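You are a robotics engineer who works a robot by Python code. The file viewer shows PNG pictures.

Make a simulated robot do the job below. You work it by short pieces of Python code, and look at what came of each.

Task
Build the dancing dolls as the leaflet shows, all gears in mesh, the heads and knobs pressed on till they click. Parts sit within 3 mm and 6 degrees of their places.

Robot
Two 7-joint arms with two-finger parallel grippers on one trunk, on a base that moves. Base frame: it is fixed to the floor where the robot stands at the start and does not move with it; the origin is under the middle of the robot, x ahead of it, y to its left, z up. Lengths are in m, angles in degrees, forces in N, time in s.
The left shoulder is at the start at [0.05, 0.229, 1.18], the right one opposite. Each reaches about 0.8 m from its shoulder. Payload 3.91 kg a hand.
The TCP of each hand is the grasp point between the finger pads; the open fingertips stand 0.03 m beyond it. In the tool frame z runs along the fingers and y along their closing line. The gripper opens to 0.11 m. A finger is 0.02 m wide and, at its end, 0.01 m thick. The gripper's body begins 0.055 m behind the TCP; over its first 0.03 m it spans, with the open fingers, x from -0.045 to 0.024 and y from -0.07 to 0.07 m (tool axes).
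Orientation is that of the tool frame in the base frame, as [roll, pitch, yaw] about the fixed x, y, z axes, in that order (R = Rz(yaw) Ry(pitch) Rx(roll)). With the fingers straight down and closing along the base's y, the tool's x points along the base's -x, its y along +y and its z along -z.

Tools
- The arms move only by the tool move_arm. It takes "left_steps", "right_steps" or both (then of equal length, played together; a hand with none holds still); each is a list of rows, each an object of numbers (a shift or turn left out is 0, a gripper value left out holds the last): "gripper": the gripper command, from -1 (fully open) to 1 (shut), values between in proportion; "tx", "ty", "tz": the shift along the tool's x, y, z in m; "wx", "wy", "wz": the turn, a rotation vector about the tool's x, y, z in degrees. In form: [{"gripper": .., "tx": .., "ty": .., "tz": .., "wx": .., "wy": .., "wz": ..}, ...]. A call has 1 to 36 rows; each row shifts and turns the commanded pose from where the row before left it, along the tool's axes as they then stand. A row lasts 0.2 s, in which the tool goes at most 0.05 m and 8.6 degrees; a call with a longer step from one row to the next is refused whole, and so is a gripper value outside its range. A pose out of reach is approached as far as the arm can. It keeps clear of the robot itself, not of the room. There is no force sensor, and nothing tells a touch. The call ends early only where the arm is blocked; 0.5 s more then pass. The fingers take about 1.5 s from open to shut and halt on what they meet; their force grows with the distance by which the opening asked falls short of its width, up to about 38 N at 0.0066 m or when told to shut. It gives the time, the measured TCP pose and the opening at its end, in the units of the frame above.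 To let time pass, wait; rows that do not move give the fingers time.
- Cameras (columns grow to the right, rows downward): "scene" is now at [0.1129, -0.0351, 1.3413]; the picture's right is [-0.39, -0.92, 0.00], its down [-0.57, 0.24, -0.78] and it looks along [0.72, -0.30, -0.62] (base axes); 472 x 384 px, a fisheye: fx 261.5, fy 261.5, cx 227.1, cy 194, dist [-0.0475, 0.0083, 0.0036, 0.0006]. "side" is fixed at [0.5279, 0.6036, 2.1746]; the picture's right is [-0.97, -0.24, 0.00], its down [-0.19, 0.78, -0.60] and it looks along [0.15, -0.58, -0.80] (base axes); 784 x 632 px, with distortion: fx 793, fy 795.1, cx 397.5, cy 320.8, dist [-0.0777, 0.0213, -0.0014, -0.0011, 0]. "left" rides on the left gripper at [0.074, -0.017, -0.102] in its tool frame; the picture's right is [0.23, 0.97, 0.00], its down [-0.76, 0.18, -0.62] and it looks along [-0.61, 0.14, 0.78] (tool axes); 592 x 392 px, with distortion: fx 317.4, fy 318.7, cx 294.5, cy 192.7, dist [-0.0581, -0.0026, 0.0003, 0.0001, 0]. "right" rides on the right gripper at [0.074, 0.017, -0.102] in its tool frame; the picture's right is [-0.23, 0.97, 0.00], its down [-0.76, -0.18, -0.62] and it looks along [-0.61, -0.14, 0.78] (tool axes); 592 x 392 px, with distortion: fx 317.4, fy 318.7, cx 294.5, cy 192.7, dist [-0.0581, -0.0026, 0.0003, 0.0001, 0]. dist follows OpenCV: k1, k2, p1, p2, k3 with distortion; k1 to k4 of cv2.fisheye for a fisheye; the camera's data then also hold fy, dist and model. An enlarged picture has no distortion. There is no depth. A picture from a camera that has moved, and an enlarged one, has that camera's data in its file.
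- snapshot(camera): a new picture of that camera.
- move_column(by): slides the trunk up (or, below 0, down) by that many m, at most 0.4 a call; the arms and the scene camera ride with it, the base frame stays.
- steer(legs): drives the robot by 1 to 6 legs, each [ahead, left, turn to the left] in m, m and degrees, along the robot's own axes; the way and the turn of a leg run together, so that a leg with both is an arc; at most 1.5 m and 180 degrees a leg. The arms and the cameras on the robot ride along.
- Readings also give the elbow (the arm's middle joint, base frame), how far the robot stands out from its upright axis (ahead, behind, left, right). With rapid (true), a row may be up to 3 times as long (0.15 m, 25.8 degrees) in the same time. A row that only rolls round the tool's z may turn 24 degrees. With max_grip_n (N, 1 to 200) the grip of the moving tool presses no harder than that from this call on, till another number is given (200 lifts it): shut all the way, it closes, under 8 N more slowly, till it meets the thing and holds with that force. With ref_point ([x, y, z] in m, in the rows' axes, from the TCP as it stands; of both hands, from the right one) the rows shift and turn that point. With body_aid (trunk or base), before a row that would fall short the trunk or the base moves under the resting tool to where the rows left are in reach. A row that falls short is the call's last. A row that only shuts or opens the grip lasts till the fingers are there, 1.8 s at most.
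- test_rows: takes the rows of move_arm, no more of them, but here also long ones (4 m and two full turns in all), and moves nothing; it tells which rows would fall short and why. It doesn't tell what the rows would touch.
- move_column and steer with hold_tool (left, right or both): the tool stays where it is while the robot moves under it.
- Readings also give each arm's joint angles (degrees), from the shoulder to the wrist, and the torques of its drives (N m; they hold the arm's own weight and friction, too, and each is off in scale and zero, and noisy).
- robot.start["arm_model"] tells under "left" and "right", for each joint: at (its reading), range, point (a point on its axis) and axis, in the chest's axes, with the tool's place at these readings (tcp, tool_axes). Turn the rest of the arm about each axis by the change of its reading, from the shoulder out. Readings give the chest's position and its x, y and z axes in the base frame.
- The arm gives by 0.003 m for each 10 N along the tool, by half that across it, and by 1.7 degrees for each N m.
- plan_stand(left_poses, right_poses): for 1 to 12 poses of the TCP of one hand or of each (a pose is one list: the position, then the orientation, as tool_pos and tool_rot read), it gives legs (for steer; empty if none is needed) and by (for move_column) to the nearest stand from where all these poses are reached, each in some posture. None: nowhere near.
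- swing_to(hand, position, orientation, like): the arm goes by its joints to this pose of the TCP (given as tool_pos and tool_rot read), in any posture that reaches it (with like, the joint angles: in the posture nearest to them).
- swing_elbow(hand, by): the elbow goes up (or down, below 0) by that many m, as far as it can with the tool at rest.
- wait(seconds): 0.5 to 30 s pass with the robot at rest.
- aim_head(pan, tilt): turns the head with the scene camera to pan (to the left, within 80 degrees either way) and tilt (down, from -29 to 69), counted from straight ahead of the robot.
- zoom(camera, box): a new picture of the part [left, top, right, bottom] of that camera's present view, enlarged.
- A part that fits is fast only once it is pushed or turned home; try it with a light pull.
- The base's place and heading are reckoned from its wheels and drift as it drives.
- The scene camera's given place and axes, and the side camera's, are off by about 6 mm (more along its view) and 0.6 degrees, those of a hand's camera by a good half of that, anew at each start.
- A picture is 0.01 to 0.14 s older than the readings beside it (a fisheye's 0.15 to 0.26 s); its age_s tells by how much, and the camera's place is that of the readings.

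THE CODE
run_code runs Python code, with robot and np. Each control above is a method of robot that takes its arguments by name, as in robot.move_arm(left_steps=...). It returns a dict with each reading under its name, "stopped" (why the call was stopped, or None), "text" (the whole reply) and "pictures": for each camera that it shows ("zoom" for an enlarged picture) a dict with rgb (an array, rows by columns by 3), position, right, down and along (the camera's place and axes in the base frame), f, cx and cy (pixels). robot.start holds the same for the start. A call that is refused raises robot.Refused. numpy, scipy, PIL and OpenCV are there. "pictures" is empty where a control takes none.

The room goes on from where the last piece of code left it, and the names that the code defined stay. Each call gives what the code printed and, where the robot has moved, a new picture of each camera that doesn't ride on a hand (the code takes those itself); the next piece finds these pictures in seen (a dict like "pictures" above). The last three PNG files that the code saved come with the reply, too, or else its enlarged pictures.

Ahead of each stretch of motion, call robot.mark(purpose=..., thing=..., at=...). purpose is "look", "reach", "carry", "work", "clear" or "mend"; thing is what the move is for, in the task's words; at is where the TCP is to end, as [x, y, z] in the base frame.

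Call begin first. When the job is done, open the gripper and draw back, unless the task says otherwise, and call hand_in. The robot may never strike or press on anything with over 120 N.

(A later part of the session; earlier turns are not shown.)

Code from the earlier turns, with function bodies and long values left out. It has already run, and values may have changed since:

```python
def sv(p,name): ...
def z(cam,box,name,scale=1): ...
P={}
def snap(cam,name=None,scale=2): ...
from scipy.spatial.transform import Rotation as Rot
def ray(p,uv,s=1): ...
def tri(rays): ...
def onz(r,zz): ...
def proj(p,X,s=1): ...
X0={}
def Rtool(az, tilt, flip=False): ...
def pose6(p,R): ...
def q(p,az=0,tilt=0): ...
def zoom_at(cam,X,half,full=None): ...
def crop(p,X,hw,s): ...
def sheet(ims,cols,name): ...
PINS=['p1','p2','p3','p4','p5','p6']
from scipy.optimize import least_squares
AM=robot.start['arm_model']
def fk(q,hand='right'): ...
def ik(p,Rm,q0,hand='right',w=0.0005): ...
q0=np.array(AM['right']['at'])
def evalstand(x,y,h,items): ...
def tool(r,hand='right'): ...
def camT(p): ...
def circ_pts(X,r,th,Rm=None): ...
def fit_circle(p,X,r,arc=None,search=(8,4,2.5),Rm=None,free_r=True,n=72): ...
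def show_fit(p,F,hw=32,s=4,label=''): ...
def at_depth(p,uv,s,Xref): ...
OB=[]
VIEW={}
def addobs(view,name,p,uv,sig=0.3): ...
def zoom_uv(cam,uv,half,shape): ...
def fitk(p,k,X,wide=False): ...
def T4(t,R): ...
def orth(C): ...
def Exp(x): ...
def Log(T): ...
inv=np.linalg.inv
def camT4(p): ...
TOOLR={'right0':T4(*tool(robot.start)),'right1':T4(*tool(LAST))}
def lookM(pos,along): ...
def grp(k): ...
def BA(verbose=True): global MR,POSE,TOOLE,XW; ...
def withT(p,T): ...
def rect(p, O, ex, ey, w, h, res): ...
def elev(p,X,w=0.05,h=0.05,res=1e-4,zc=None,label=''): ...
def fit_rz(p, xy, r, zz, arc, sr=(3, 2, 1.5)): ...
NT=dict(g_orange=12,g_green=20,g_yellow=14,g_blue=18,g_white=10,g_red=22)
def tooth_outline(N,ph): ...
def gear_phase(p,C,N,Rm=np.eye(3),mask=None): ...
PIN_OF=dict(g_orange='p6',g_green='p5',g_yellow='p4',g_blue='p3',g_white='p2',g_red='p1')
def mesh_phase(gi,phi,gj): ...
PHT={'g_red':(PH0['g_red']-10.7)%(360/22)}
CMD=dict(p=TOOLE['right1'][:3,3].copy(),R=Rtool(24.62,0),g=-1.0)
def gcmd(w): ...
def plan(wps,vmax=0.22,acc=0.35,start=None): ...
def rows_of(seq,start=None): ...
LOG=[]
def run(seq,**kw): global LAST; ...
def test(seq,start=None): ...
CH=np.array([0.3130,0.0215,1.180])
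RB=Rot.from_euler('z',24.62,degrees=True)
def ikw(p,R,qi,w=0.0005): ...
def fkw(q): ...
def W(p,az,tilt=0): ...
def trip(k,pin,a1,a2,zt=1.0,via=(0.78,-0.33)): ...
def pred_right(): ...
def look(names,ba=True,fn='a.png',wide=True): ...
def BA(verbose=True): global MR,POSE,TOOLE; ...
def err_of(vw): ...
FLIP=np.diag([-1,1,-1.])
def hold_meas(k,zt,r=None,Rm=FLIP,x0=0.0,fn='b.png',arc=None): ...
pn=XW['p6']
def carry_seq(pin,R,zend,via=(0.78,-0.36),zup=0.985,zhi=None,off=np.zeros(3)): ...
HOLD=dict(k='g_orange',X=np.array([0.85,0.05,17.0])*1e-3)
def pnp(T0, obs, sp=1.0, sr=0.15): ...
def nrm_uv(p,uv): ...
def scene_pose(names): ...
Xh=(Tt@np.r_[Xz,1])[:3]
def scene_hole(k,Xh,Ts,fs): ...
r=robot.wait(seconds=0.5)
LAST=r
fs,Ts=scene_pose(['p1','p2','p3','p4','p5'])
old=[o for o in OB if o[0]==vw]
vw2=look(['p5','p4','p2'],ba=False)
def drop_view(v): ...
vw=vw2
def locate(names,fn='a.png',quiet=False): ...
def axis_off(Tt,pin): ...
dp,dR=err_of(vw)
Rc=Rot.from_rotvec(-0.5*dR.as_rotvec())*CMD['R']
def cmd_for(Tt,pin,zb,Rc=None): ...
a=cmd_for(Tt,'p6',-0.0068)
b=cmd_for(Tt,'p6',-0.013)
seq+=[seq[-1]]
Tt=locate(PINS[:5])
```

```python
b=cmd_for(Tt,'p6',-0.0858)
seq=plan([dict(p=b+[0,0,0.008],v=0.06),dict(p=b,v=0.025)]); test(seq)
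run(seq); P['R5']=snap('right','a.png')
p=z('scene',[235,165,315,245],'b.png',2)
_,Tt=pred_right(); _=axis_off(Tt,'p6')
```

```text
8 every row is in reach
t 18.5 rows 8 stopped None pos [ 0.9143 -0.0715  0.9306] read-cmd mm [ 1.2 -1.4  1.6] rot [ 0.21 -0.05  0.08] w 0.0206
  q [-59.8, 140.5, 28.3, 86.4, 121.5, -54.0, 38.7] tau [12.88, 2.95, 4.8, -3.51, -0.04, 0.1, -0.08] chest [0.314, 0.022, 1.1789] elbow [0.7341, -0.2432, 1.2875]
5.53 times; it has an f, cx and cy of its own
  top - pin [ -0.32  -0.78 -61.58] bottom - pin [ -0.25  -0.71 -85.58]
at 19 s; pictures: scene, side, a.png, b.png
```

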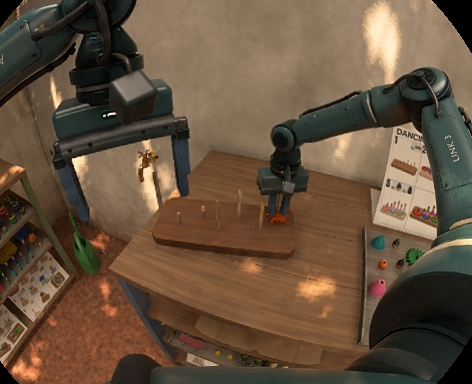

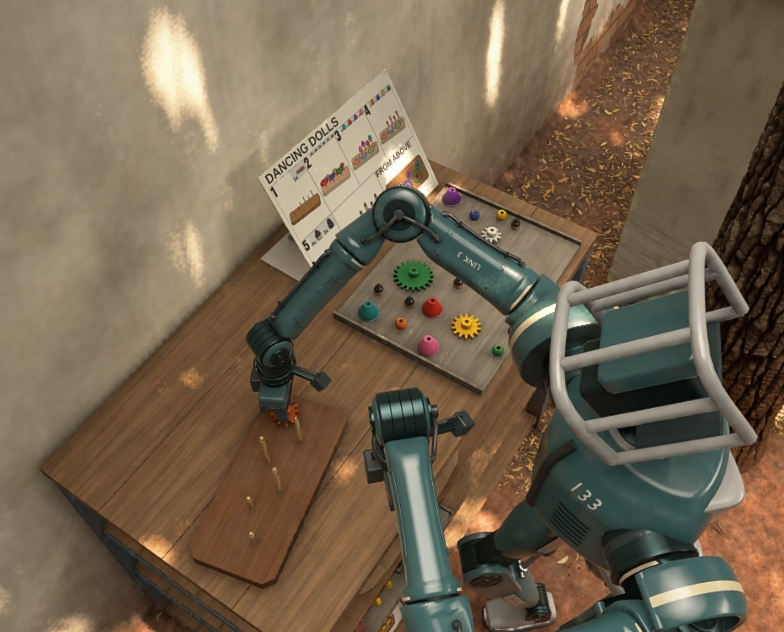

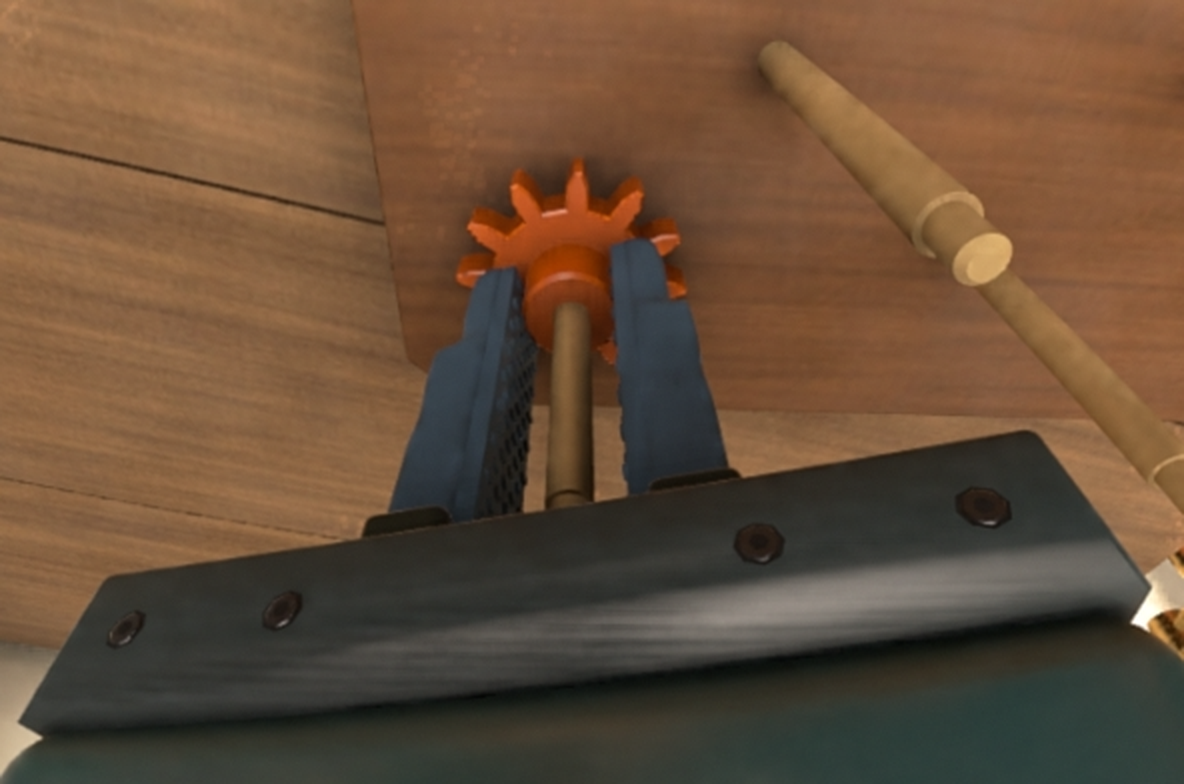

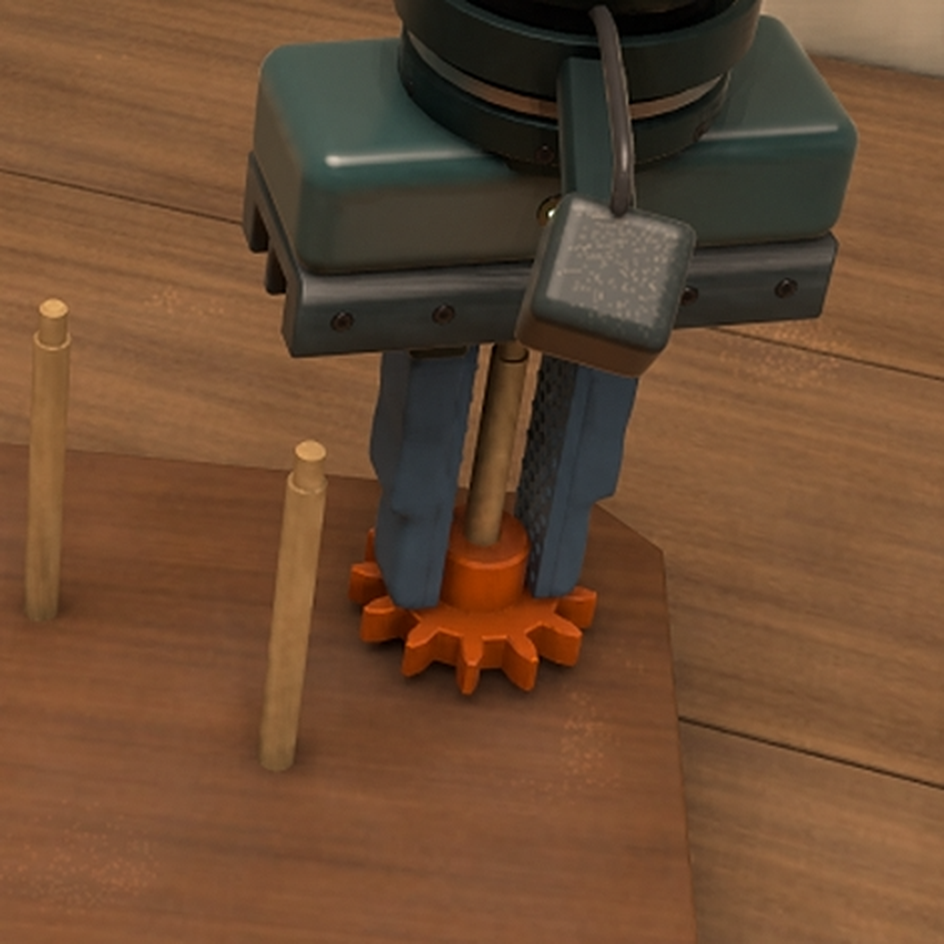

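```python
RG=np.array(AM['right']['range']); AX=np.array(AM['right']['axis']); AX/=np.linalg.norm(AX,axis=1)[:,None]; PT=np.array(AM['right']['point']); QA=np.array(AM['right']['at'])
RBm=RB.as_matrix(); TCP0=np.array(AM['right']['tcp']); TAX=orth(np.array(AM['right']['tool_axes']).T)
def rodr(a,t):
    K=np.array([[0,-a[2],a[1]],[a[2],0,-a[0]],[-a[1],a[0],0]]); return np.eye(3)+np.sin(t)*K+(1-np.cos(t))*K@K
def fkj(q):
    R=RBm.copy(); t=CH.copy(); ax=[];pt=[]
    for i in range(7):
        ax.append(R@AX[i]); pt.append(R@PT[i]+t); Ri=rodr(AX[i],np.radians(q[i]-QA[i])); t=t+R@(PT[i]-Ri@PT[i]); R=R@Ri
    p=R@TCP0+t; ax=np.array(ax); pt=np.array(pt)
    return p,R@TAX,np.vstack([np.cross(ax,p-pt).T,ax.T]),pt
def sim(q,seq,start,kmid=0.0,klim=0.0,sub=2,zone=15,kel=0.0):
    q=np.array(q,float); cur=start; out=[]
    for s_ in seq:
        for j in range(1,sub+1):
            p=cur['p']+(s_['p']-cur['p'])*j/sub; Rt=(cur['R']*Rot.from_rotvec((cur['R'].inv()*s_['R']).as_rotvec()*j/sub)).as_matrix()
            for it in range(3):
                pp,Rr,J,pt=fkj(q); e=np.r_[p-pp,Rot.from_matrix(Rt@Rr.T).as_rotvec()]
                Ji=J.T@inv(J@J.T+1e-5*np.eye(6)); dq=np.degrees(Ji@e)
                if it==0:
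                    g=kmid*(RG.mean(1)-q)+klim*(np.maximum(RG[:,0]+zone-q,0)-np.maximum(q-RG[:,1]+zone,0)); dq+=(np.eye(7)-Ji@J)@g
                q=np.clip(q+dq,RG[:,0]+2,RG[:,1]-2)
        out.append(q.copy()); cur=s_
    return np.array(out)
st0=dict(p=TOOLE['right1'][:3,3].copy(),R=Rtool(24.62,0),g=-1.)
s1=plan([dict(p=[0.70,-0.42,1.0],blend=0.17),dict(p=[0.5107,-0.634,0.985],R=Rtool(-20,0),w=0.040,blend=0.04),dict(p=[0.5107,-0.634,0.955])],start=st0)
st2=LOG[1][0]; s2=plan([dict(p=[*st2['p'][:2],0.985],blend=0.055),dict(p=[0.78,-0.36,1.0464],blend=0.16),dict(p=[*pn[:2],1.0464],R=Rtool(9.3,0),blend=0.018),dict(p=[*pn[:2],1.0244],v=0.08)],start=st2)
s3=plan([dict(p=LOG[5][0]['p'],v=0.06)],start=LOG[4][0])
qs=[r_['right_joint angles'] for _,r_ in LOG]
print(qs[0],qs[2],qs[5])
for km,kl in ((0,0),(0,0.1),(0,0.3),(0.01,0),(0.03,0),(0.1,0)):
    print(km,kl,np.round(sim(q0,s1,st0,km,kl)[-1]),np.round(sim(qs[1],s2,st2,km,kl)[-1]),np.round(sim(qs[4],s3,LOG[4][0],km,kl)[-1],1))
```

```text
[59.3, 144.1, -108.8, 86.6, 121.7, -57.7, -26.5] [-48.3, 139.7, 29.4, 86.9, 125.9, -65.8, 37.2] [-59.8, 140.5, 28.3, 86.4, 121.5, -54.0, 38.7]
0 0 [  64.  145. -107.   86.  117.  -61.  -25.] [-46. 144.  23.  87. 132. -62.  34.] [-60.1 141.1  27.9  86.2 121.9 -53.7  38.9]
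0 0.1 [  63.  145. -107.   86.  117.  -61.  -25.] [-46. 143.  24.  87. 131. -63.  35.] [-60.7 140.2  29.4  86.2 120.5 -54.5  39.5]
0 0.3 [  62.  145. -108.   86.  118.  -60.  -25.] [-47. 142.  26.  87. 128. -64.  36.] [-61.3 139.4  30.8  86.2 119.1 -55.4  40.1]
0.01 0 [  66.  145. -106.   86.  114.  -63.  -24.] [-50. 138.  33.  87. 122. -68.  39.] [-60.8 140.   29.7  86.2 120.2 -54.7  39.7]
0.03 0 [  70.  145. -105.   86.  109.  -67.  -22.] [  66.   48.  -47.   87.   71. -113.   44.] [-61.8 138.8  31.9  86.2 118.1 -56.   40.5]
0.1 0 [  79.  145. -101.   86.  101.  -74.  -20.] [  64.   47.  -44.   87.   69. -113.   43.] [-62.7 137.7  34.   86.2 116.3 -57.3  41.3]
at 19 s; pictures: none, as the robot has not moved
```

```python
def marg(Q): return np.minimum(Q-RG[:,0],RG[:,1]-Q).min(0)
def simrep(q,seqs,start,lab=''):
    cur=start; txt=[]
    for s_ in seqs:
        Q=sim(q,s_,cur,0.003,0.15); err=max(np.linalg.norm(fkj(a)[0]-b['p']) for a,b in zip(Q,s_)); q=Q[-1]; cur=s_[-1]
        txt.append(f"{np.round(q).astype(int).tolist()} e{err*1e3:.0f}")
    print(lab,' | '.join(txt)); return q,cur
def reach_plan(k,az,start,via=None,zhi=1.02,zend=0.91,zap=0.98):
    x=XW.get(k,X0[k]); w=[dict(p=[*start['p'][:2],max(zhi,start['p'][2]+0.02)],blend=0.012)]
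    if via is not None: w+=[dict(p=via,blend=0.12)]
    w+=[dict(p=[*x[:2],zap],R=Rtool(az,0),blend=0.04),dict(p=[*x[:2],zend])]
    return plan(w,start=start)
def carry_plan(pin,az,start,via=None,zhi=1.05,zend=0.93,zup=0.985):
    x=XW[pin]; w=[dict(p=[*start['p'][:2],zup],blend=0.05)]
    if via is not None: w+=[dict(p=via,blend=0.12)]
    w+=[dict(p=[*x[:2],zhi],R=Rtool(az,0),blend=0.015),dict(p=[*x[:2],zend])]
    return plan(w,start=start)
qn=qs[-1]; st=dict(CMD)
for via in (None,[0.85,-0.3,1.1],[0.85,-0.3,1.02],[0.75,-0.3,1.02],[0.75,-0.25,1.1]):
  a=reach_plan('g_green',-20,st,via)
  for via2 in (None,[0.88,-0.3,1.05],[0.75,-0.28,1.05],[0.85,-0.3,1.12]):
    b=carry_plan('p5',15,a[-1],via2)
    simrep(qn,[a,b],st,f'{via} {via2}')
```

```text
None None [30, 116, -73, 96, 114, -50, 20] e0 | [-62, 141, 36, 95, 113, -56, 48] e0
None [0.88, -0.3, 1.05] [30, 116, -73, 96, 114, -50, 20] e0 | [-61, 142, 35, 95, 114, -55, 47] e0
None [0.75, -0.28, 1.05] [30, 116, -73, 96, 114, -50, 20] e0 | [-61, 143, 34, 95, 115, -54, 47] e0
None [0.85, -0.3, 1.12] [30, 116, -73, 96, 114, -50, 20] e0 | [-60, 144, 32, 95, 117, -53, 46] e0
[0.85, -0.3, 1.1] None [39, 115, -78, 96, 109, -54, 22] e0 | [61, 48, -60, 95, 72, -98, 50] e8
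[0.85, -0.3, 1.1] [0.88, -0.3, 1.05] [39, 115, -78, 96, 109, -54, 22] e0 | [61, 49, -61, 95, 72, -98, 50] e9
[0.85, -0.3, 1.1] [0.75, -0.28, 1.05] [39, 115, -78, 96, 109, -54, 22] e0 | [62, 49, -61, 95, 72, -98, 50] e11
[0.85, -0.3, 1.1] [0.85, -0.3, 1.12] [39, 115, -78, 96, 109, -54, 22] e0 | [-61, 142, 34, 95, 114, -54, 47] e0
[0.85, -0.3, 1.02] None [31, 116, -74, 96, 113, -51, 20] e0 | [61, 48, -60, 95, 72, -98, 50] e10
[0.85, -0.3, 1.02] [0.88, -0.3, 1.05] [31, 116, -74, 96, 113, -51, 20] e0 | [-64, 139, 40, 95, 110, -58, 49] e1
[0.85, -0.3, 1.02] [0.75, -0.28, 1.05] [31, 116, -74, 96, 113, -51, 20] e0 | [-61, 142, 34, 95, 115, -54, 47] e0
[0.85, -0.3, 1.02] [0.85, -0.3, 1.12] [31, 116, -74, 96, 113, -51, 20] e0 | [-60, 143, 33, 95, 116, -53, 46] e0
[0.75, -0.3, 1.02] None [34, 115, -75, 96, 112, -52, 21] e0 | [61, 48, -60, 95, 72, -98, 50] e9
[0.75, -0.3, 1.02] [0.88, -0.3, 1.05] [34, 115, -75, 96, 112, -52, 21] e0 | [61, 49, -61, 95, 72, -98, 50] e10
[0.75, -0.3, 1.02] [0.75, -0.28, 1.05] [34, 115, -75, 96, 112, -52, 21] e0 | [-61, 142, 35, 95, 114, -55, 47] e0
[0.75, -0.3, 1.02] [0.85, -0.3, 1.12] [34, 115, -75, 96, 112, -52, 21] e0 | [-61, 143, 34, 95, 115, -54, 47] e0
[0.75, -0.25, 1.1] None [42, 114, -79, 96, 108, -56, 22] e0 | [61, 48, -60, 95, 72, -98, 50] e6
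[0.75, -0.25, 1.1] [0.88, -0.3, 1.05] [42, 114, -79, 96, 108, -56, 22] e0 | [61, 49, -61, 95, 72, -98, 50] e7
[0.75, -0.25, 1.1] [0.75, -0.28, 1.05] [42, 114, -79, 96, 108, -56, 22] e0 | [62, 49, -61, 95, 72, -98, 50] e10
[0.75, -0.25, 1.1] [0.85, -0.3, 1.12] [42, 114, -79, 96, 108, -56, 22] e0 | [63, 49, -64, 95, 73, -97, 50] e21
at 19 s; pictures: none, as the robot has not moved
```

```python
def nullmove(q,cond,sgn,step=0.5,nmax=2000):
    q=np.array(q,float); p0,R0,J,pt=fkj(q); prev=None
    for i in range(nmax):
        p,Rr,J,pt=fkj(q); n=np.linalg.svd(J)[2][-1]
        if prev is None:
            if (fkj(q+n*0.1)[3][3][2]-pt[3][2])*sgn<0: n=-n
        elif n@prev<0: n=-n
        prev=n; q=q+n*step; p,Rr,J,pt=fkj(q); e=np.r_[p0-p,Rot.from_matrix(R0@Rr.T).as_rotvec()]; q=q+np.degrees(np.linalg.pinv(J)@e)
        if cond(q,pt): return q
a=reach_plan('g_green',-20,st); qg=sim(qn,a,st,0.003,0.15)[-1]; print(qg,fkj(qg)[3][3])
JOB=[('g_green','p5',-20,15),('g_yellow','p4',-20,20),('g_blue','p3',-20,10),('g_white','p2',-20,6),('g_red','p1',-38,-49),('teal','p6',60,60),('reds','p5',0,0),('pink','p3',60,60),('yellowb','p4',-20,10),('k1','p1',0,10)]
for j1 in (60,80,100,120):
    q=nullmove(qg,lambda q,pt:q[0]>j1,-1); print('== J1',j1,np.round(q),fkj(q)[3][3]); cur=a[-1]
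    for i,(k,pin,a1,a2) in enumerate(JOB):
        ss=[]
        if i: ss.append(reach_plan(k,a1,cur,[0.78,-0.28,1.02]))
        ss.append(carry_plan(pin,a2,ss[-1][-1] if ss else cur,[0.78,-0.28,1.04]))
        q,cur=simrep(q,ss,cur,k)
```

```text
[ 29.6682 115.7924 -73.0264  95.6814 114.2753 -50.3418  19.6515] [ 0.5252 -0.4493  1.2851]
== J1 60 [ 60. 114. -89.  96. 100. -63.  24.] [ 0.4919 -0.4695  1.2334]
g_green [63, 49, -63, 95, 73, -97, 50] e0
g_yellow [59, 132, -97, 134, 84, -54, 47] e0 | [67, 37, -63, 77, 69, -98, 39] e2
g_blue [64, 115, -98, 74, 111, -63, -3] e0 | [68, 32, -67, 81, 70, -98, 59] e2
g_white [76, 130, -106, 80, 105, -65, -11] e0 | [72, 22, -67, 62, 68, -96, 55] e1
g_red [61, 145, -107, 117, 98, -50, 28] e40 | [-64, 145, 53, 72, 117, -63, 119] e194
teal [-40, 74, 37, 99, 77, -88, -36] e191 | [-64, 136, 38, 86, 113, -60, -8] e7
reds [-52, 46, 60, 119, 67, -102, 14] e12 | [-64, 139, 41, 95, 109, -59, 64] e9
pink [-49, 50, 49, 133, 67, -102, -26] e7 | [-64, 145, 47, 83, 115, -60, 8] e82
yellowb [-54, 49, 86, 60, 58, -98, -28] e76 | [-64, 145, 42, 78, 119, -59, 47] e58
k1 [-61, 9, 74, 142, 63, -106, -4] e52 | [-64, 145, 53, 72, 117, -63, 60] e194
== J1 80 [ 80. 114. -99.  96.  92. -71.  25.] [ 0.4763 -0.4753  1.1955]
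g_green [72, 51, -76, 95, 79, -91, 52] e0
g_yellow [69, 133, -101, 134, 82, -61, 46] e0 | [69, 37, -67, 77, 72, -96, 40] e0
g_blue [67, 116, -99, 74, 109, -65, -2] e0 | [68, 32, -67, 81, 70, -98, 59] e0
g_white [76, 130, -106, 80, 105, -65, -11] e0 | [72, 22, -67, 62, 68, -96, 55] e1
g_red [61, 145, -107, 117, 98, -50, 28] e40 | [-64, 145, 53, 72, 117, -63, 119] e194
teal [-40, 74, 37, 99, 77, -88, -36] e191 | [-64, 136, 38, 86, 113, -60, -8] e7
reds [-52, 46, 60, 119, 67, -102, 14] e12 | [-64, 139, 41, 95, 109, -59, 64] e9
pink [-49, 50, 49, 133, 67, -102, -26] e7 | [-64, 145, 47, 83, 115, -60, 8] e82
yellowb [-54, 49, 86, 60, 58, -98, -28] e76 | [-64, 145, 42, 78, 119, -59, 47] e58
k1 [-61, 9, 74, 142, 63, -106, -4] e52 | [-64, 145, 53, 72, 117, -63, 60] e194
== J1 100 [ 100.  117. -109.   96.   84.  -80.   25.] [ 0.4652 -0.475   1.1519]
g_green [83, 52, -91, 95, 85, -84, 52] e0
g_yellow [83, 136, -106, 134, 78, -71, 44] e0 | [74, 39, -75, 77, 77, -92, 41] e0
g_blue [73, 116, -101, 74, 105, -67, -2] e0 | [70, 33, -70, 81, 72, -96, 59] e0
g_white [77, 131, -106, 80, 104, -66, -10] e0 | [72, 22, -67, 62, 68, -96, 55] e0
g_red [62, 145, -107, 117, 98, -50, 28] e40 | [-64, 145, 53, 72, 117, -63, 119] e194
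teal [-40, 74, 37, 99, 77, -88, -36] e191 | [-64, 136, 38, 86, 113, -60, -8] e7
reds [-52, 46, 60, 119, 67, -102, 14] e12 | [-64, 139, 41, 95, 109, -59, 64] e9
pink [-49, 50, 49, 133, 67, -102, -26] e7 | [-64, 145, 47, 83, 115, -60, 8] e82
yellowb [-54, 49, 86, 60, 58, -98, -28] e76 | [-64, 145, 42, 78, 119, -59, 47] e58
k1 [-61, 9, 74, 142, 63, -106, -4] e52 | [-64, 145, 53, 72, 117, -63, 60] e194
== J1 120 [ 120.  121. -117.   96.   75.  -91.   23.] [ 0.4607 -0.4661  1.1004]
g_green [94, 51, -106, 95, 91, -77, 53] e0
g_yellow [97, 139, -111, 134, 75, -82, 42] e0 | [80, 39, -85, 77, 83, -87, 42] e0
g_blue [82, 117, -103, 74, 100, -71, -1] e0 | [73, 33, -75, 81, 75, -94, 60] e0
g_white [80, 131, -106, 80, 101, -68, -10] e0 | [73, 22, -69, 62, 69, -95, 55] e0
g_red [62, 145, -107, 117, 98, -51, 28] e41 | [-64, 145, 53, 72, 117, -63, 119] e194
teal [-40, 74, 37, 99, 77, -88, -36] e191 | [-64, 136, 38, 86, 113, -60, -8] e7
reds [-52, 46, 60, 119, 67, -102, 14] e12 | [-64, 139, 41, 95, 109, -59, 64] e9
pink [-49, 50, 49, 133, 67, -102, -26] e7 | [-64, 145, 47, 83, 115, -60, 8] e82
yellowb [-54, 49, 86, 60, 58, -98, -28] e76 | [-64, 145, 42, 78, 119, -59, 47] e58
k1 [-61, 9, 74, 142, 63, -106, -4] e52 | [-64, 145, 53, 72, 117, -63, 60] e194
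at 19 s; pictures: none, as the robot has not moved
```

```python
def hold_rows(n=1,g=None,w=None):
    c=dict(CMD)
    if w is not None: c['g']=gcmd(w)
    if g is not None: c['g']=g
    return [c]*n
def ok(seq):
    t=robot.test_rows(right_steps=rows_of(seq))['text']
    if 'every row' not in t: print('TEST',t)
    return 'every row' in t
x=XW['g_green']; op=hold_rows(1,w=0.036)
seq=op+plan([dict(p=[*CMD['p'][:2],1.03],blend=0.018,v=0.15),dict(p=[0.80,-0.28,1.03],blend=0.12),dict(p=[*x[:2],0.985],R=Rtool(-20,0),blend=0.04),dict(p=[*x[:2],0.95])],start=op[-1])
assert ok(seq)
robot.mark(purpose='clear',thing='orange gear',at=[*map(float,CMD['p'][:2]),1.03])
run(op)
robot.mark(purpose='reach',thing='green gear',at=[*map(float,x[:2]),0.91])
run(seq[1:])
q=np.array(LAST['right_joint angles']); q2=nullmove(q,lambda q,pt:q[0]>72,-1); by=fkj(q2)[3][3][2]-fkj(q)[3][3][2]; print(q2,by)
```

```text
t 19.1 rows 1 stopped None pos [ 0.9143 -0.0715  0.9306] read-cmd mm [ 1.2 -1.4  1.6] rot [ 0.21 -0.05  0.08] w 0.0358
  q [-59.8, 140.5, 28.3, 86.4, 121.5, -54.0, 38.7] tau [12.85, 2.94, 4.81, -3.37, 0.0, 0.11, -0.04] chest [0.3139, 0.022, 1.1789] elbow [0.7341, -0.2432, 1.2875]
t 23.5 rows 19 stopped None pos [ 0.7624 -0.4691  0.9516] read-cmd mm [ 1.1 -0.1  1.6] rot [-0.06  0.13 -0.2 ] w 0.0358
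  q [33.3, 119.8, -70.3, 97.2, 114.6, -57.1, 19.6] tau [-0.4, 11.62, 5.49, -2.56, -0.04, 0.08, -0.02] chest [0.3139, 0.022, 1.1795] elbow [0.5057, -0.4497, 1.2997]
[ 72.1239 116.1721 -87.9918  97.206   96.1336 -75.2947  25.0355] -0.08170504101314391
at 23 s; pictures: scene, side
```

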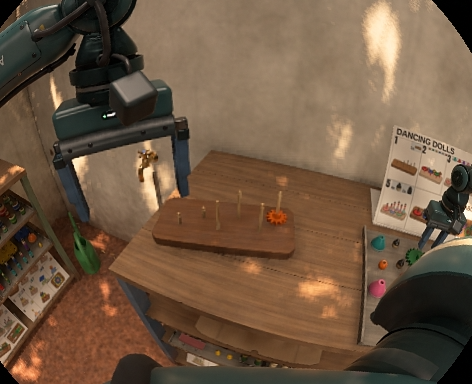

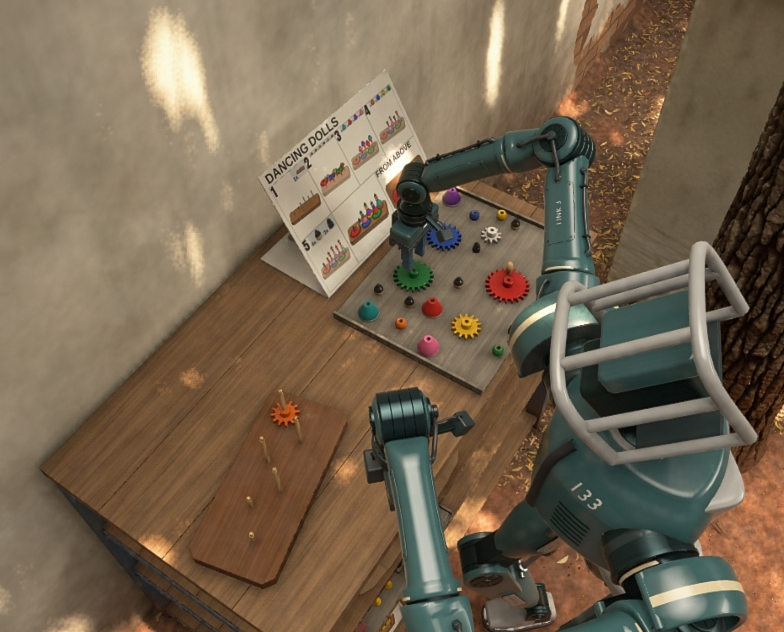

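```python
r=robot.swing_elbow(hand='right',by=-0.08); LAST=r; t,R=tool(r); print(r['time'],r['stopped'],(t-CMD['p'])*1e3,r['right_joint angles'],r['right_elbow'])
P['R6']=snap('right','b.png')
Tt=locate(['g_green','g_blue','teal','orangeb']); print('tool - gear',(Tt[:3,3]-XW['g_green'])*1e3)
def side_pins(names=PINS):
    fd=snap('side'); T=POSE['side0']; out={}
    for k in names:
        p=withT(zoom_uv('side',proj(withT(fd,T),XW[k])[0],60,fd['rgb'].shape),T); F=fitk(p,k,XW[k],True); F=fitk(p,k,F['X'])
        out[k]=onz(ray(p,F['uv']),XW[k][2])-XW[k]; print(' ',k,np.round(out[k][:2]*1e3,2),round(F['rms'],2),end=';')
    print(); return out
_=side_pins()
ZB=lambda: XW['p6'][2]-0.086
def board_phase(k,fn=None):
    fd=snap('side'); T=POSE['side0']; C=np.r_[XW[PIN_OF[k]][:2],ZB()+0.010]
    p=withT(zoom_uv('side',proj(withT(fd,T),C)[0],60,fd['rgb'].shape),T); ph=gear_phase(p,C,NT[k]); print(k,'phase',ph,'plan',round(PHT[k],1))
    if fn: sv(p,fn)
    return ph[0]
PHB={'g_orange':board_phase('g_orange','c.png')}
```

```text
25.2 None [ 1.1448 -1.3876  2.7   ] [69.8, 116.5, -86.5, 97.3, 97.1, -74.3, 24.8] [0.4702, -0.4736, 1.2223]
locate ['g_green', 'g_blue', 'teal'] shift [ 0.01  0.45 -0.17  0.01 -0.    0.01] res [ 0.4 -0.6 -0.1  0.4 -0.1  0.3] 
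  tool-cmd [ 1.11 -0.25  2.33] rot-cmd [-0.05 -0.06 -0.12]
tool - gear [ 1.1068 -0.2526 60.5524]
  p1 [-0.04  0.04] 0.04;  p2 [ 0.06 -0.04] 0.05;  p3 [-0.01 -0.03] 0.05;  p4 [0.05 0.04] 0.04;  p5 [-0.02  0.03] 0.1;  p6 [0.04 0.02] 0.06;
g_orange phase (np.float64(23.25), np.float64(2.112893010504284)) plan 22.3
at 25 s; pictures: scene, side, b.png, a.png, c.png
```

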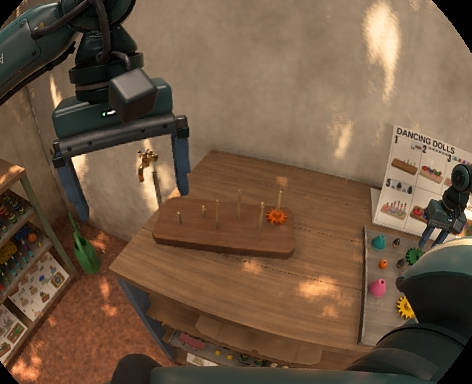

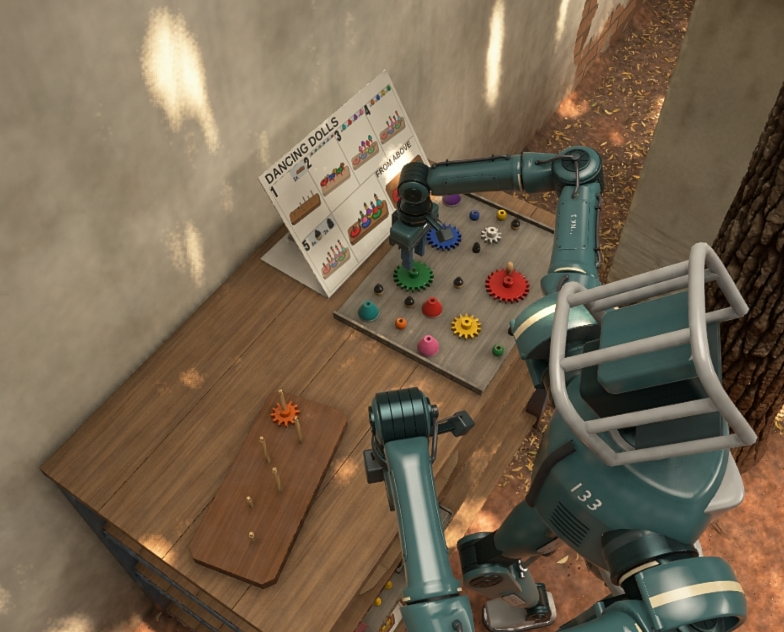

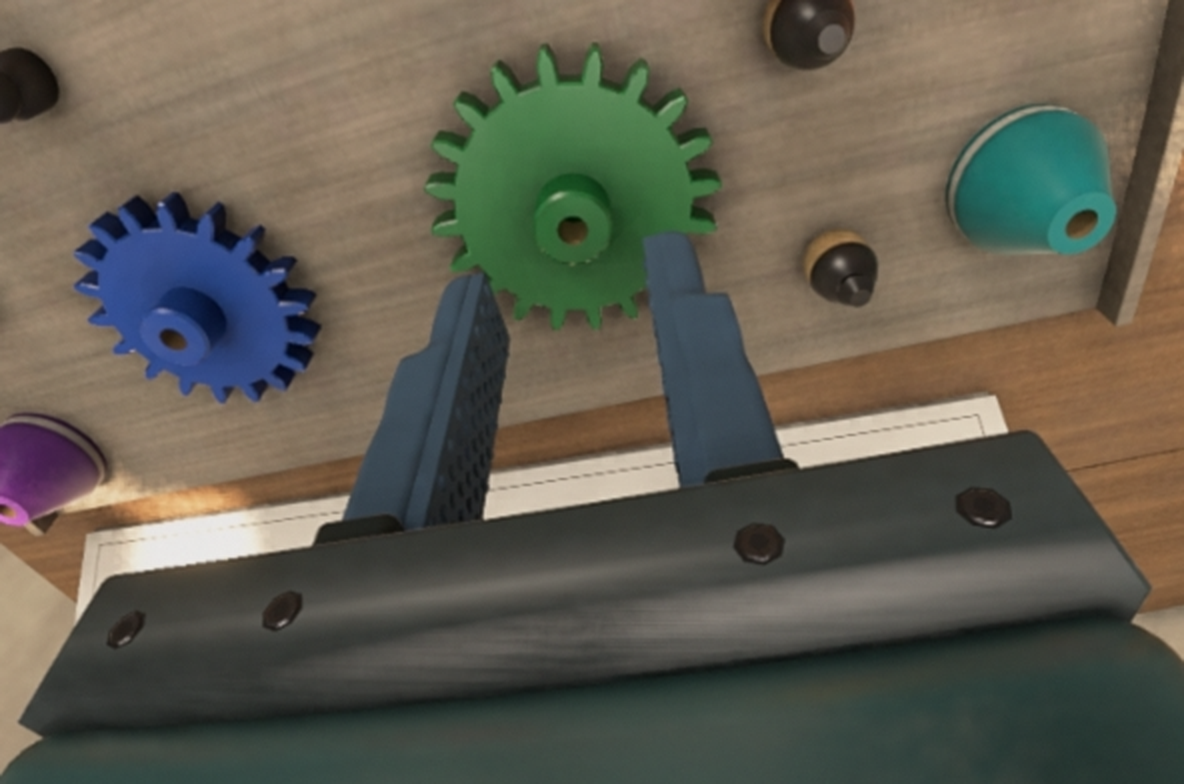

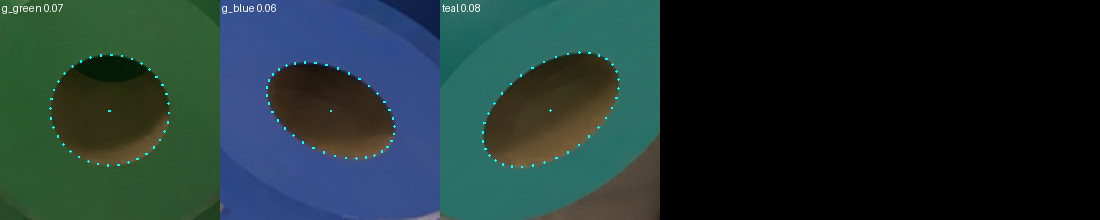

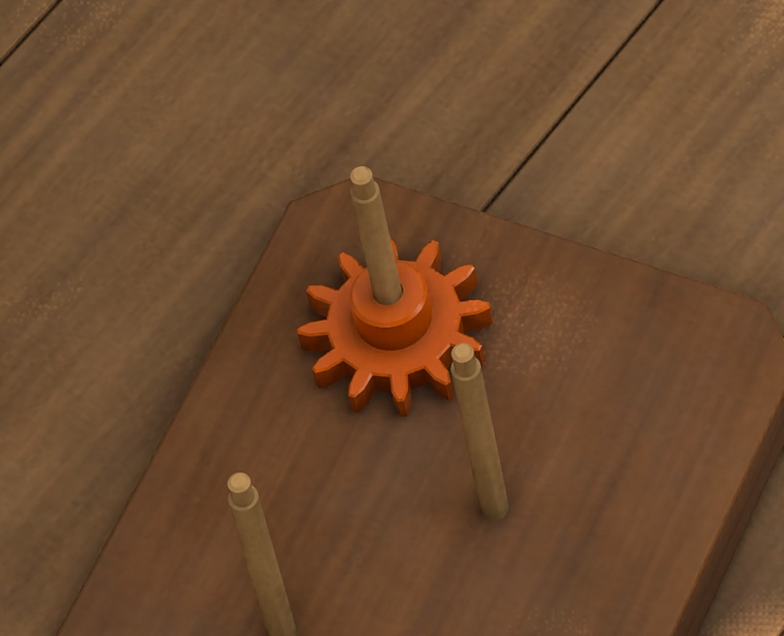

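```python
dp=Tt[:3,3]-CMD['p']
tgt=XW['g_green']+[0,0,-0.014+0.0025+0.03]
seq=plan([dict(p=tgt-dp,v=0.07)]); seq+=[dict(seq[-1],g=1.0)]
run(seq)
def after_grip(k,h,others=(),x0=0.0):
    Tt=locate(list(others),fn=None) if others else pred_right()[1]
    print('tool-cmd',np.round((Tt[:3,3]-CMD['p'])*1e3,2),'tilt',np.round(np.degrees([Tt[1,2],-Tt[0,2]]),2))
    Xz,Xr,hr=hold_meas(k,Tt[2,3]-XW[k][2],x0=x0)
    HOLD.clear(); HOLD.update(k=k,X=(Xz+Xr)/2 if k.startswith('g_') else Xz,h=h,ax=-Tt[2,:3].copy())
    if k in NT:
        p=withT(robot.zoom(camera='right',box=[175,10,405,190])['pictures']['zoom'],MR)
        HOLD['ph']=gear_phase(p,HOLD['X']+[0,0,0.014],NT[k],FLIP)[0]; print('phase in hand',HOLD['ph']); sv(p,'a.png')
after_grip('g_green',0.024,['g_blue','teal'])
def mesh_az(k,prev,near):
    want=mesh_phase(prev,PHB[prev],k); pitch=360/NT[k]
    blend=((PHT[k]-want+pitch/2)%pitch-pitch/2); lim=0.12*pitch
    want+=np.clip(blend,-lim,lim)*0.6
    az=want-HOLD['ph']; az+=np.round((near-az)/pitch)*pitch; print('want phase',round(want%pitch,1),'off plan',round(blend,1),'az',round(az,1)); return az
az=mesh_az('g_green','g_orange',10)
def carry_to(pin,R,zb=0.006,via=(0.80,-0.28),zup=0.975,corr=np.zeros(3),drop=0.024,zvia=None,v=0.22):
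    e=XW[pin]+[0,0,zb]-R.apply(HOLD['X']+HOLD['ax']*HOLD['h'])-corr; hi=e+[0,0,drop+0.012]
    w=[dict(p=[*CMD['p'][:2],zup],blend=0.05)]
    if via is not None: w+=[dict(p=[*via,zvia or hi[2]],blend=0.14)]
    s_=plan(w+[dict(p=hi,R=R,blend=0.02),dict(p=e,v=0.05)],vmax=v); return s_+[s_[-1]]
seq=carry_to('p5',Rtool(az,0),corr=np.array([0.0008,-0.0003,0.002])); test(seq)
Q=sim(LAST['right_joint angles'],seq,CMD,0.003,0.15); print(np.round(Q).astype(int))
```

```text
t 27.5 rows 6 stopped None pos [ 0.762  -0.4678  0.9094] read-cmd mm [1.9 1.  1.5] rot [-0.09  0.03 -0.2 ] w 0.021
  q [72.5, 113.7, -96.0, 95.8, 95.1, -67.4, 25.4] tau [-0.94, 3.42, 6.33, -1.31, -0.01, 0.14, -0.05] chest [0.314, 0.0216, 1.1827] elbow [0.4833, -0.473, 1.2119]
locate ['g_blue'] shift [ 0.35  0.02  0.26 -0.01  0.    0.01] res [-0.  -0.2] 
  tool-cmd [1.25 0.95 1.53] rot-cmd [-0.07 -0.01 -0.21]
tool-cmd [1.25 0.95 1.53] tilt [-0.07 -0.01]
g_green in hand: by height [-0.31 -0.04 17.69] by size [-0.12  0.02 17.4 ] rms 0.07
phase in hand 15.0
want phase 11.5 off plan 0.8 az 14.5
19 every row is in reach
[[  72  114  -95   96   95  -69   25]
 [  72  116  -91   97   96  -72   24]
 [  73  117  -85   99   96  -78   24]
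 [  73  116  -80  103   96  -82   27]
 [  72  113  -76  107   96  -86   31]
 [  73  109  -71  110   96  -90   36]
 [  73  103  -67  112   96  -94   39]
 [  74   97  -64  113   96  -98   43]
 [  74   89  -62  113   95 -101   47]
 [  75   81  -61  111   93 -104   49]
 [  76   73  -61  109   91 -106   51]
 [  78   65  -62  105   89 -107   52]
 [  79   58  -64  101   87 -108   53]
 [  80   53  -65   97   86 -108   53]
 [  80   50  -66   95   85 -107   53]
 [  79   50  -67   95   84 -105   53]
 [  78   51  -68   96   84 -104   53]
 [  78   51  -68   96   83 -103   53]
 [  78   51  -68   96   83 -103   53]]
at 28 s; pictures: scene, side, b.png, a.png
```

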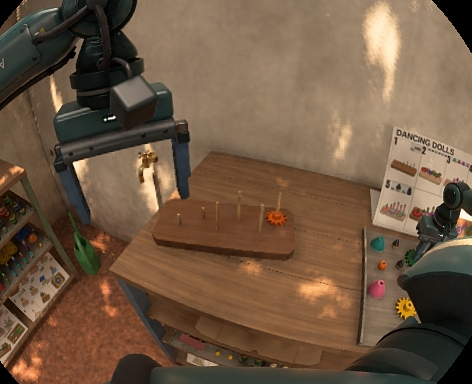

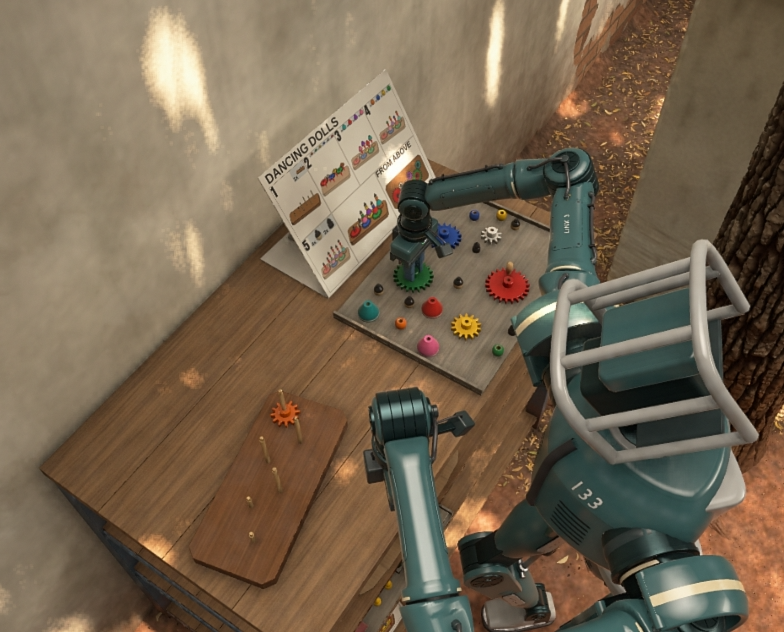

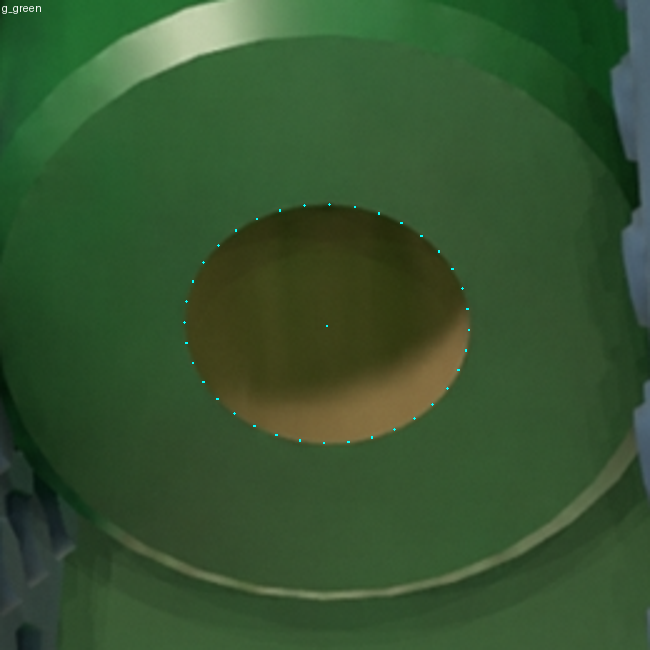

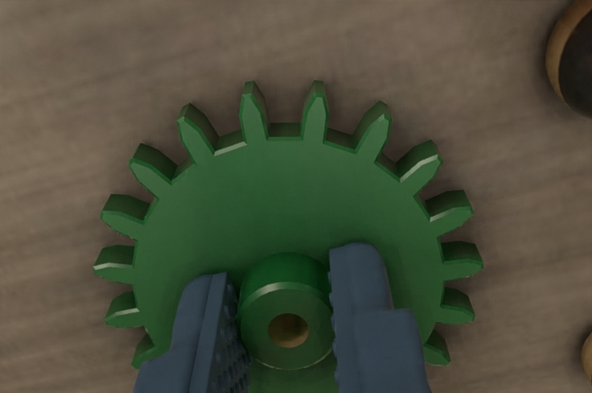

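```python
robot.mark(purpose='carry',thing='green gear',at=[*map(float,XW['p5'][:2]),0.93])
run(seq); P['R']=snap('right','c.png')
Tt=locate([k for k in PINS if k!='p5']); _=axis_off(Tt,'p5'); _=hold_meas('g_green',HOLD['X'][2])
```

```text
t 31.6 rows 19 stopped None pos [ 0.8687 -0.024   1.0219] read-cmd mm [ 0.6 -0.1  1.7] rot [ 0.29  0.07 -0.11] w 0.021
  q [80.0, 51.2, -70.6, 95.7, 85.0, -101.9, 53.0] tau [11.88, 0.29, 6.79, -0.33, -0.1, 0.23, -0.08] chest [0.3138, 0.0215, 1.1796] elbow [0.7397, -0.2895, 1.1494]
locate ['p1', 'p2', 'p3', 'p4', 'p6'] shift [-0.58 -0.54  0.45  0.04  0.01  0.02] res [-0.3 -0.1  0.1 -0.4 -0.2  0.4  0.   0.2  0.1 -0.1] 
  tool-cmd [ 1.19 -0.28  1.11] rot-cmd [ 0.31  0.11 -0.13]
  top - pin [ 0.38  0.1  29.11] bottom - pin [0.31 0.25 5.11]
g_green in hand: by height [-0.21 -0.01 17.55] by size [-0.29 -0.03 17.67] rms 0.06
at 32 s; pictures: scene, side, c.png, a.png, b.png
```

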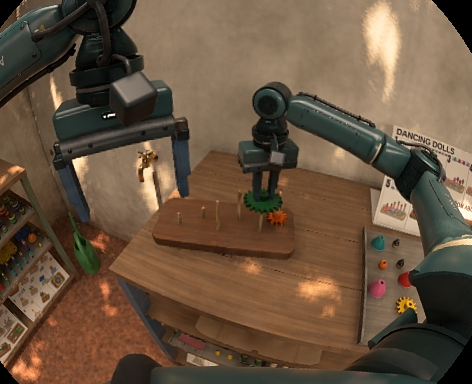

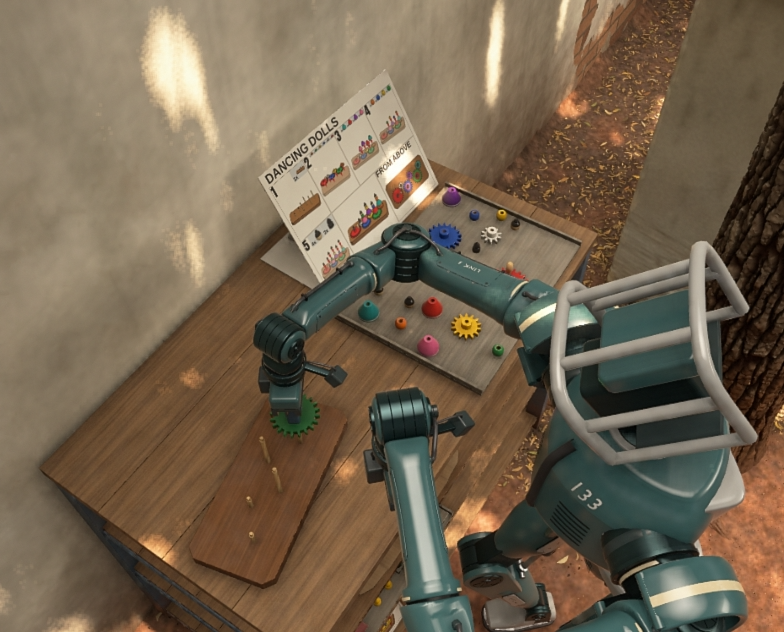

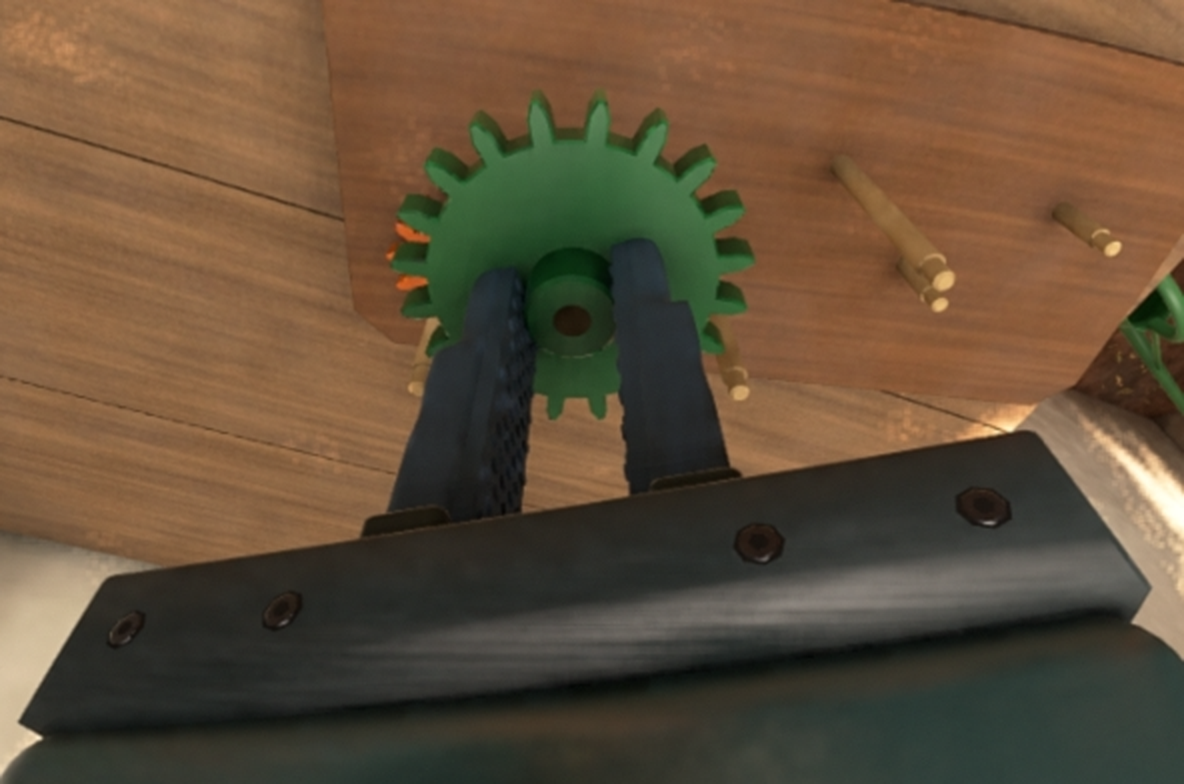

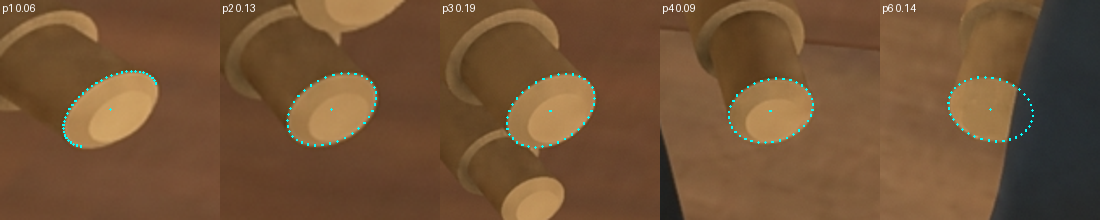

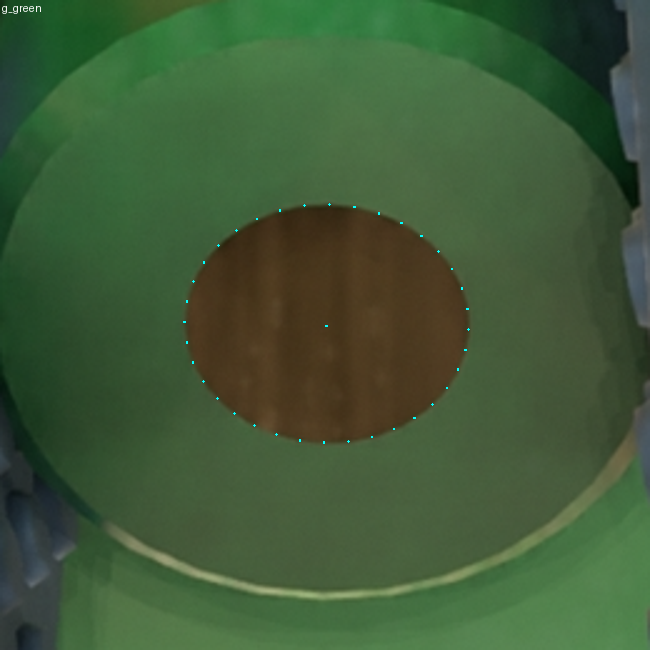

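```python
def thread(pin,others,Tt,zb=-0.013):
    a=cmd_for(Tt,pin,0.0015); b=cmd_for(Tt,pin,zb)
    if a[2]>CMD['p'][2]-0.001: a[2]=CMD['p'][2]-0.001
    seq=plan([dict(p=a,v=0.018,blend=0.001),dict(p=b,v=0.018)]); run(seq)
    T=locate(others); top,bot=axis_off(T,pin); return T,bot,abs(bot[2]-zb)<0.001
def slide(pin,T,zb,slow=0.012,v=0.07):
    b=cmd_for(T,pin,zb); d=CMD['p'][2]-b[2]
    w=[dict(p=CMD['p']+(b-CMD['p'])*(1-slow/d),v=v)] if d>slow+0.003 else []
    seq=plan(w+[dict(p=b,v=0.022)]); assert ok(seq); run(seq)
    T=pred_right()[1]; top,bot=axis_off(T,pin); return T,bot
oth=[k for k in PINS if k!='p5']
Tt,bot,good=thread('p5',oth,Tt)
if good:
    Tt,bot=slide('p5',Tt,-0.0858); P['R']=snap('right','c.png'); p=z('scene',[225,170,305,250],'b.png',2)
```

```text
t 33.1 rows 6 stopped None pos [ 0.8692 -0.0247  1.0021] read-cmd mm [ 1.5 -0.6 -0. ] rot [ 0.27  0.17 -0.11] w 0.021
  q [78.0, 51.4, -71.2, 95.9, 83.7, -99.9, 52.8] tau [11.84, 1.2, 6.95, 0.43, -0.05, 0.3, -0.09] chest [0.3139, 0.0214, 1.1796] elbow [0.7372, -0.2906, 1.146]
locate ['p1', 'p2', 'p3', 'p4', 'p6'] shift [-0.24 -0.17 -0.83 -0.02  0.01 -0.01] res [-0.  -0.1  0.3 -0.5 -0.1  0.5 -0.   0.3 -0.2 -0. ] 
  tool-cmd [1.68 0.   0.55] rot-cmd [ 0.25  0.17 -0.13]
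  top - pin [ 0.54  0.1  10.44] bottom - pin [  0.45   0.23 -13.56]
t 35.2 rows 9 stopped None pos [ 0.8679 -0.0242  0.93  ] read-cmd mm [0.6 0.2 0.1] rot [ 0.07  0.12 -0.01] w 0.021
  q [71.1, 51.3, -74.9, 95.0, 78.4, -91.0, 52.2] tau [11.68, 0.89, 6.75, 0.48, 0.17, 0.21, -0.1] chest [0.3133, 0.0219, 1.1815] elbow [0.7323, -0.2921, 1.1209]
  top - pin [ -0.85  -0.82 -61.69] bottom - pin [ -0.89  -0.77 -85.69]
5.59 times; it has an f, cx and cy of its own
at 35 s; pictures: scene, side, a.png, c.png, b.png
```

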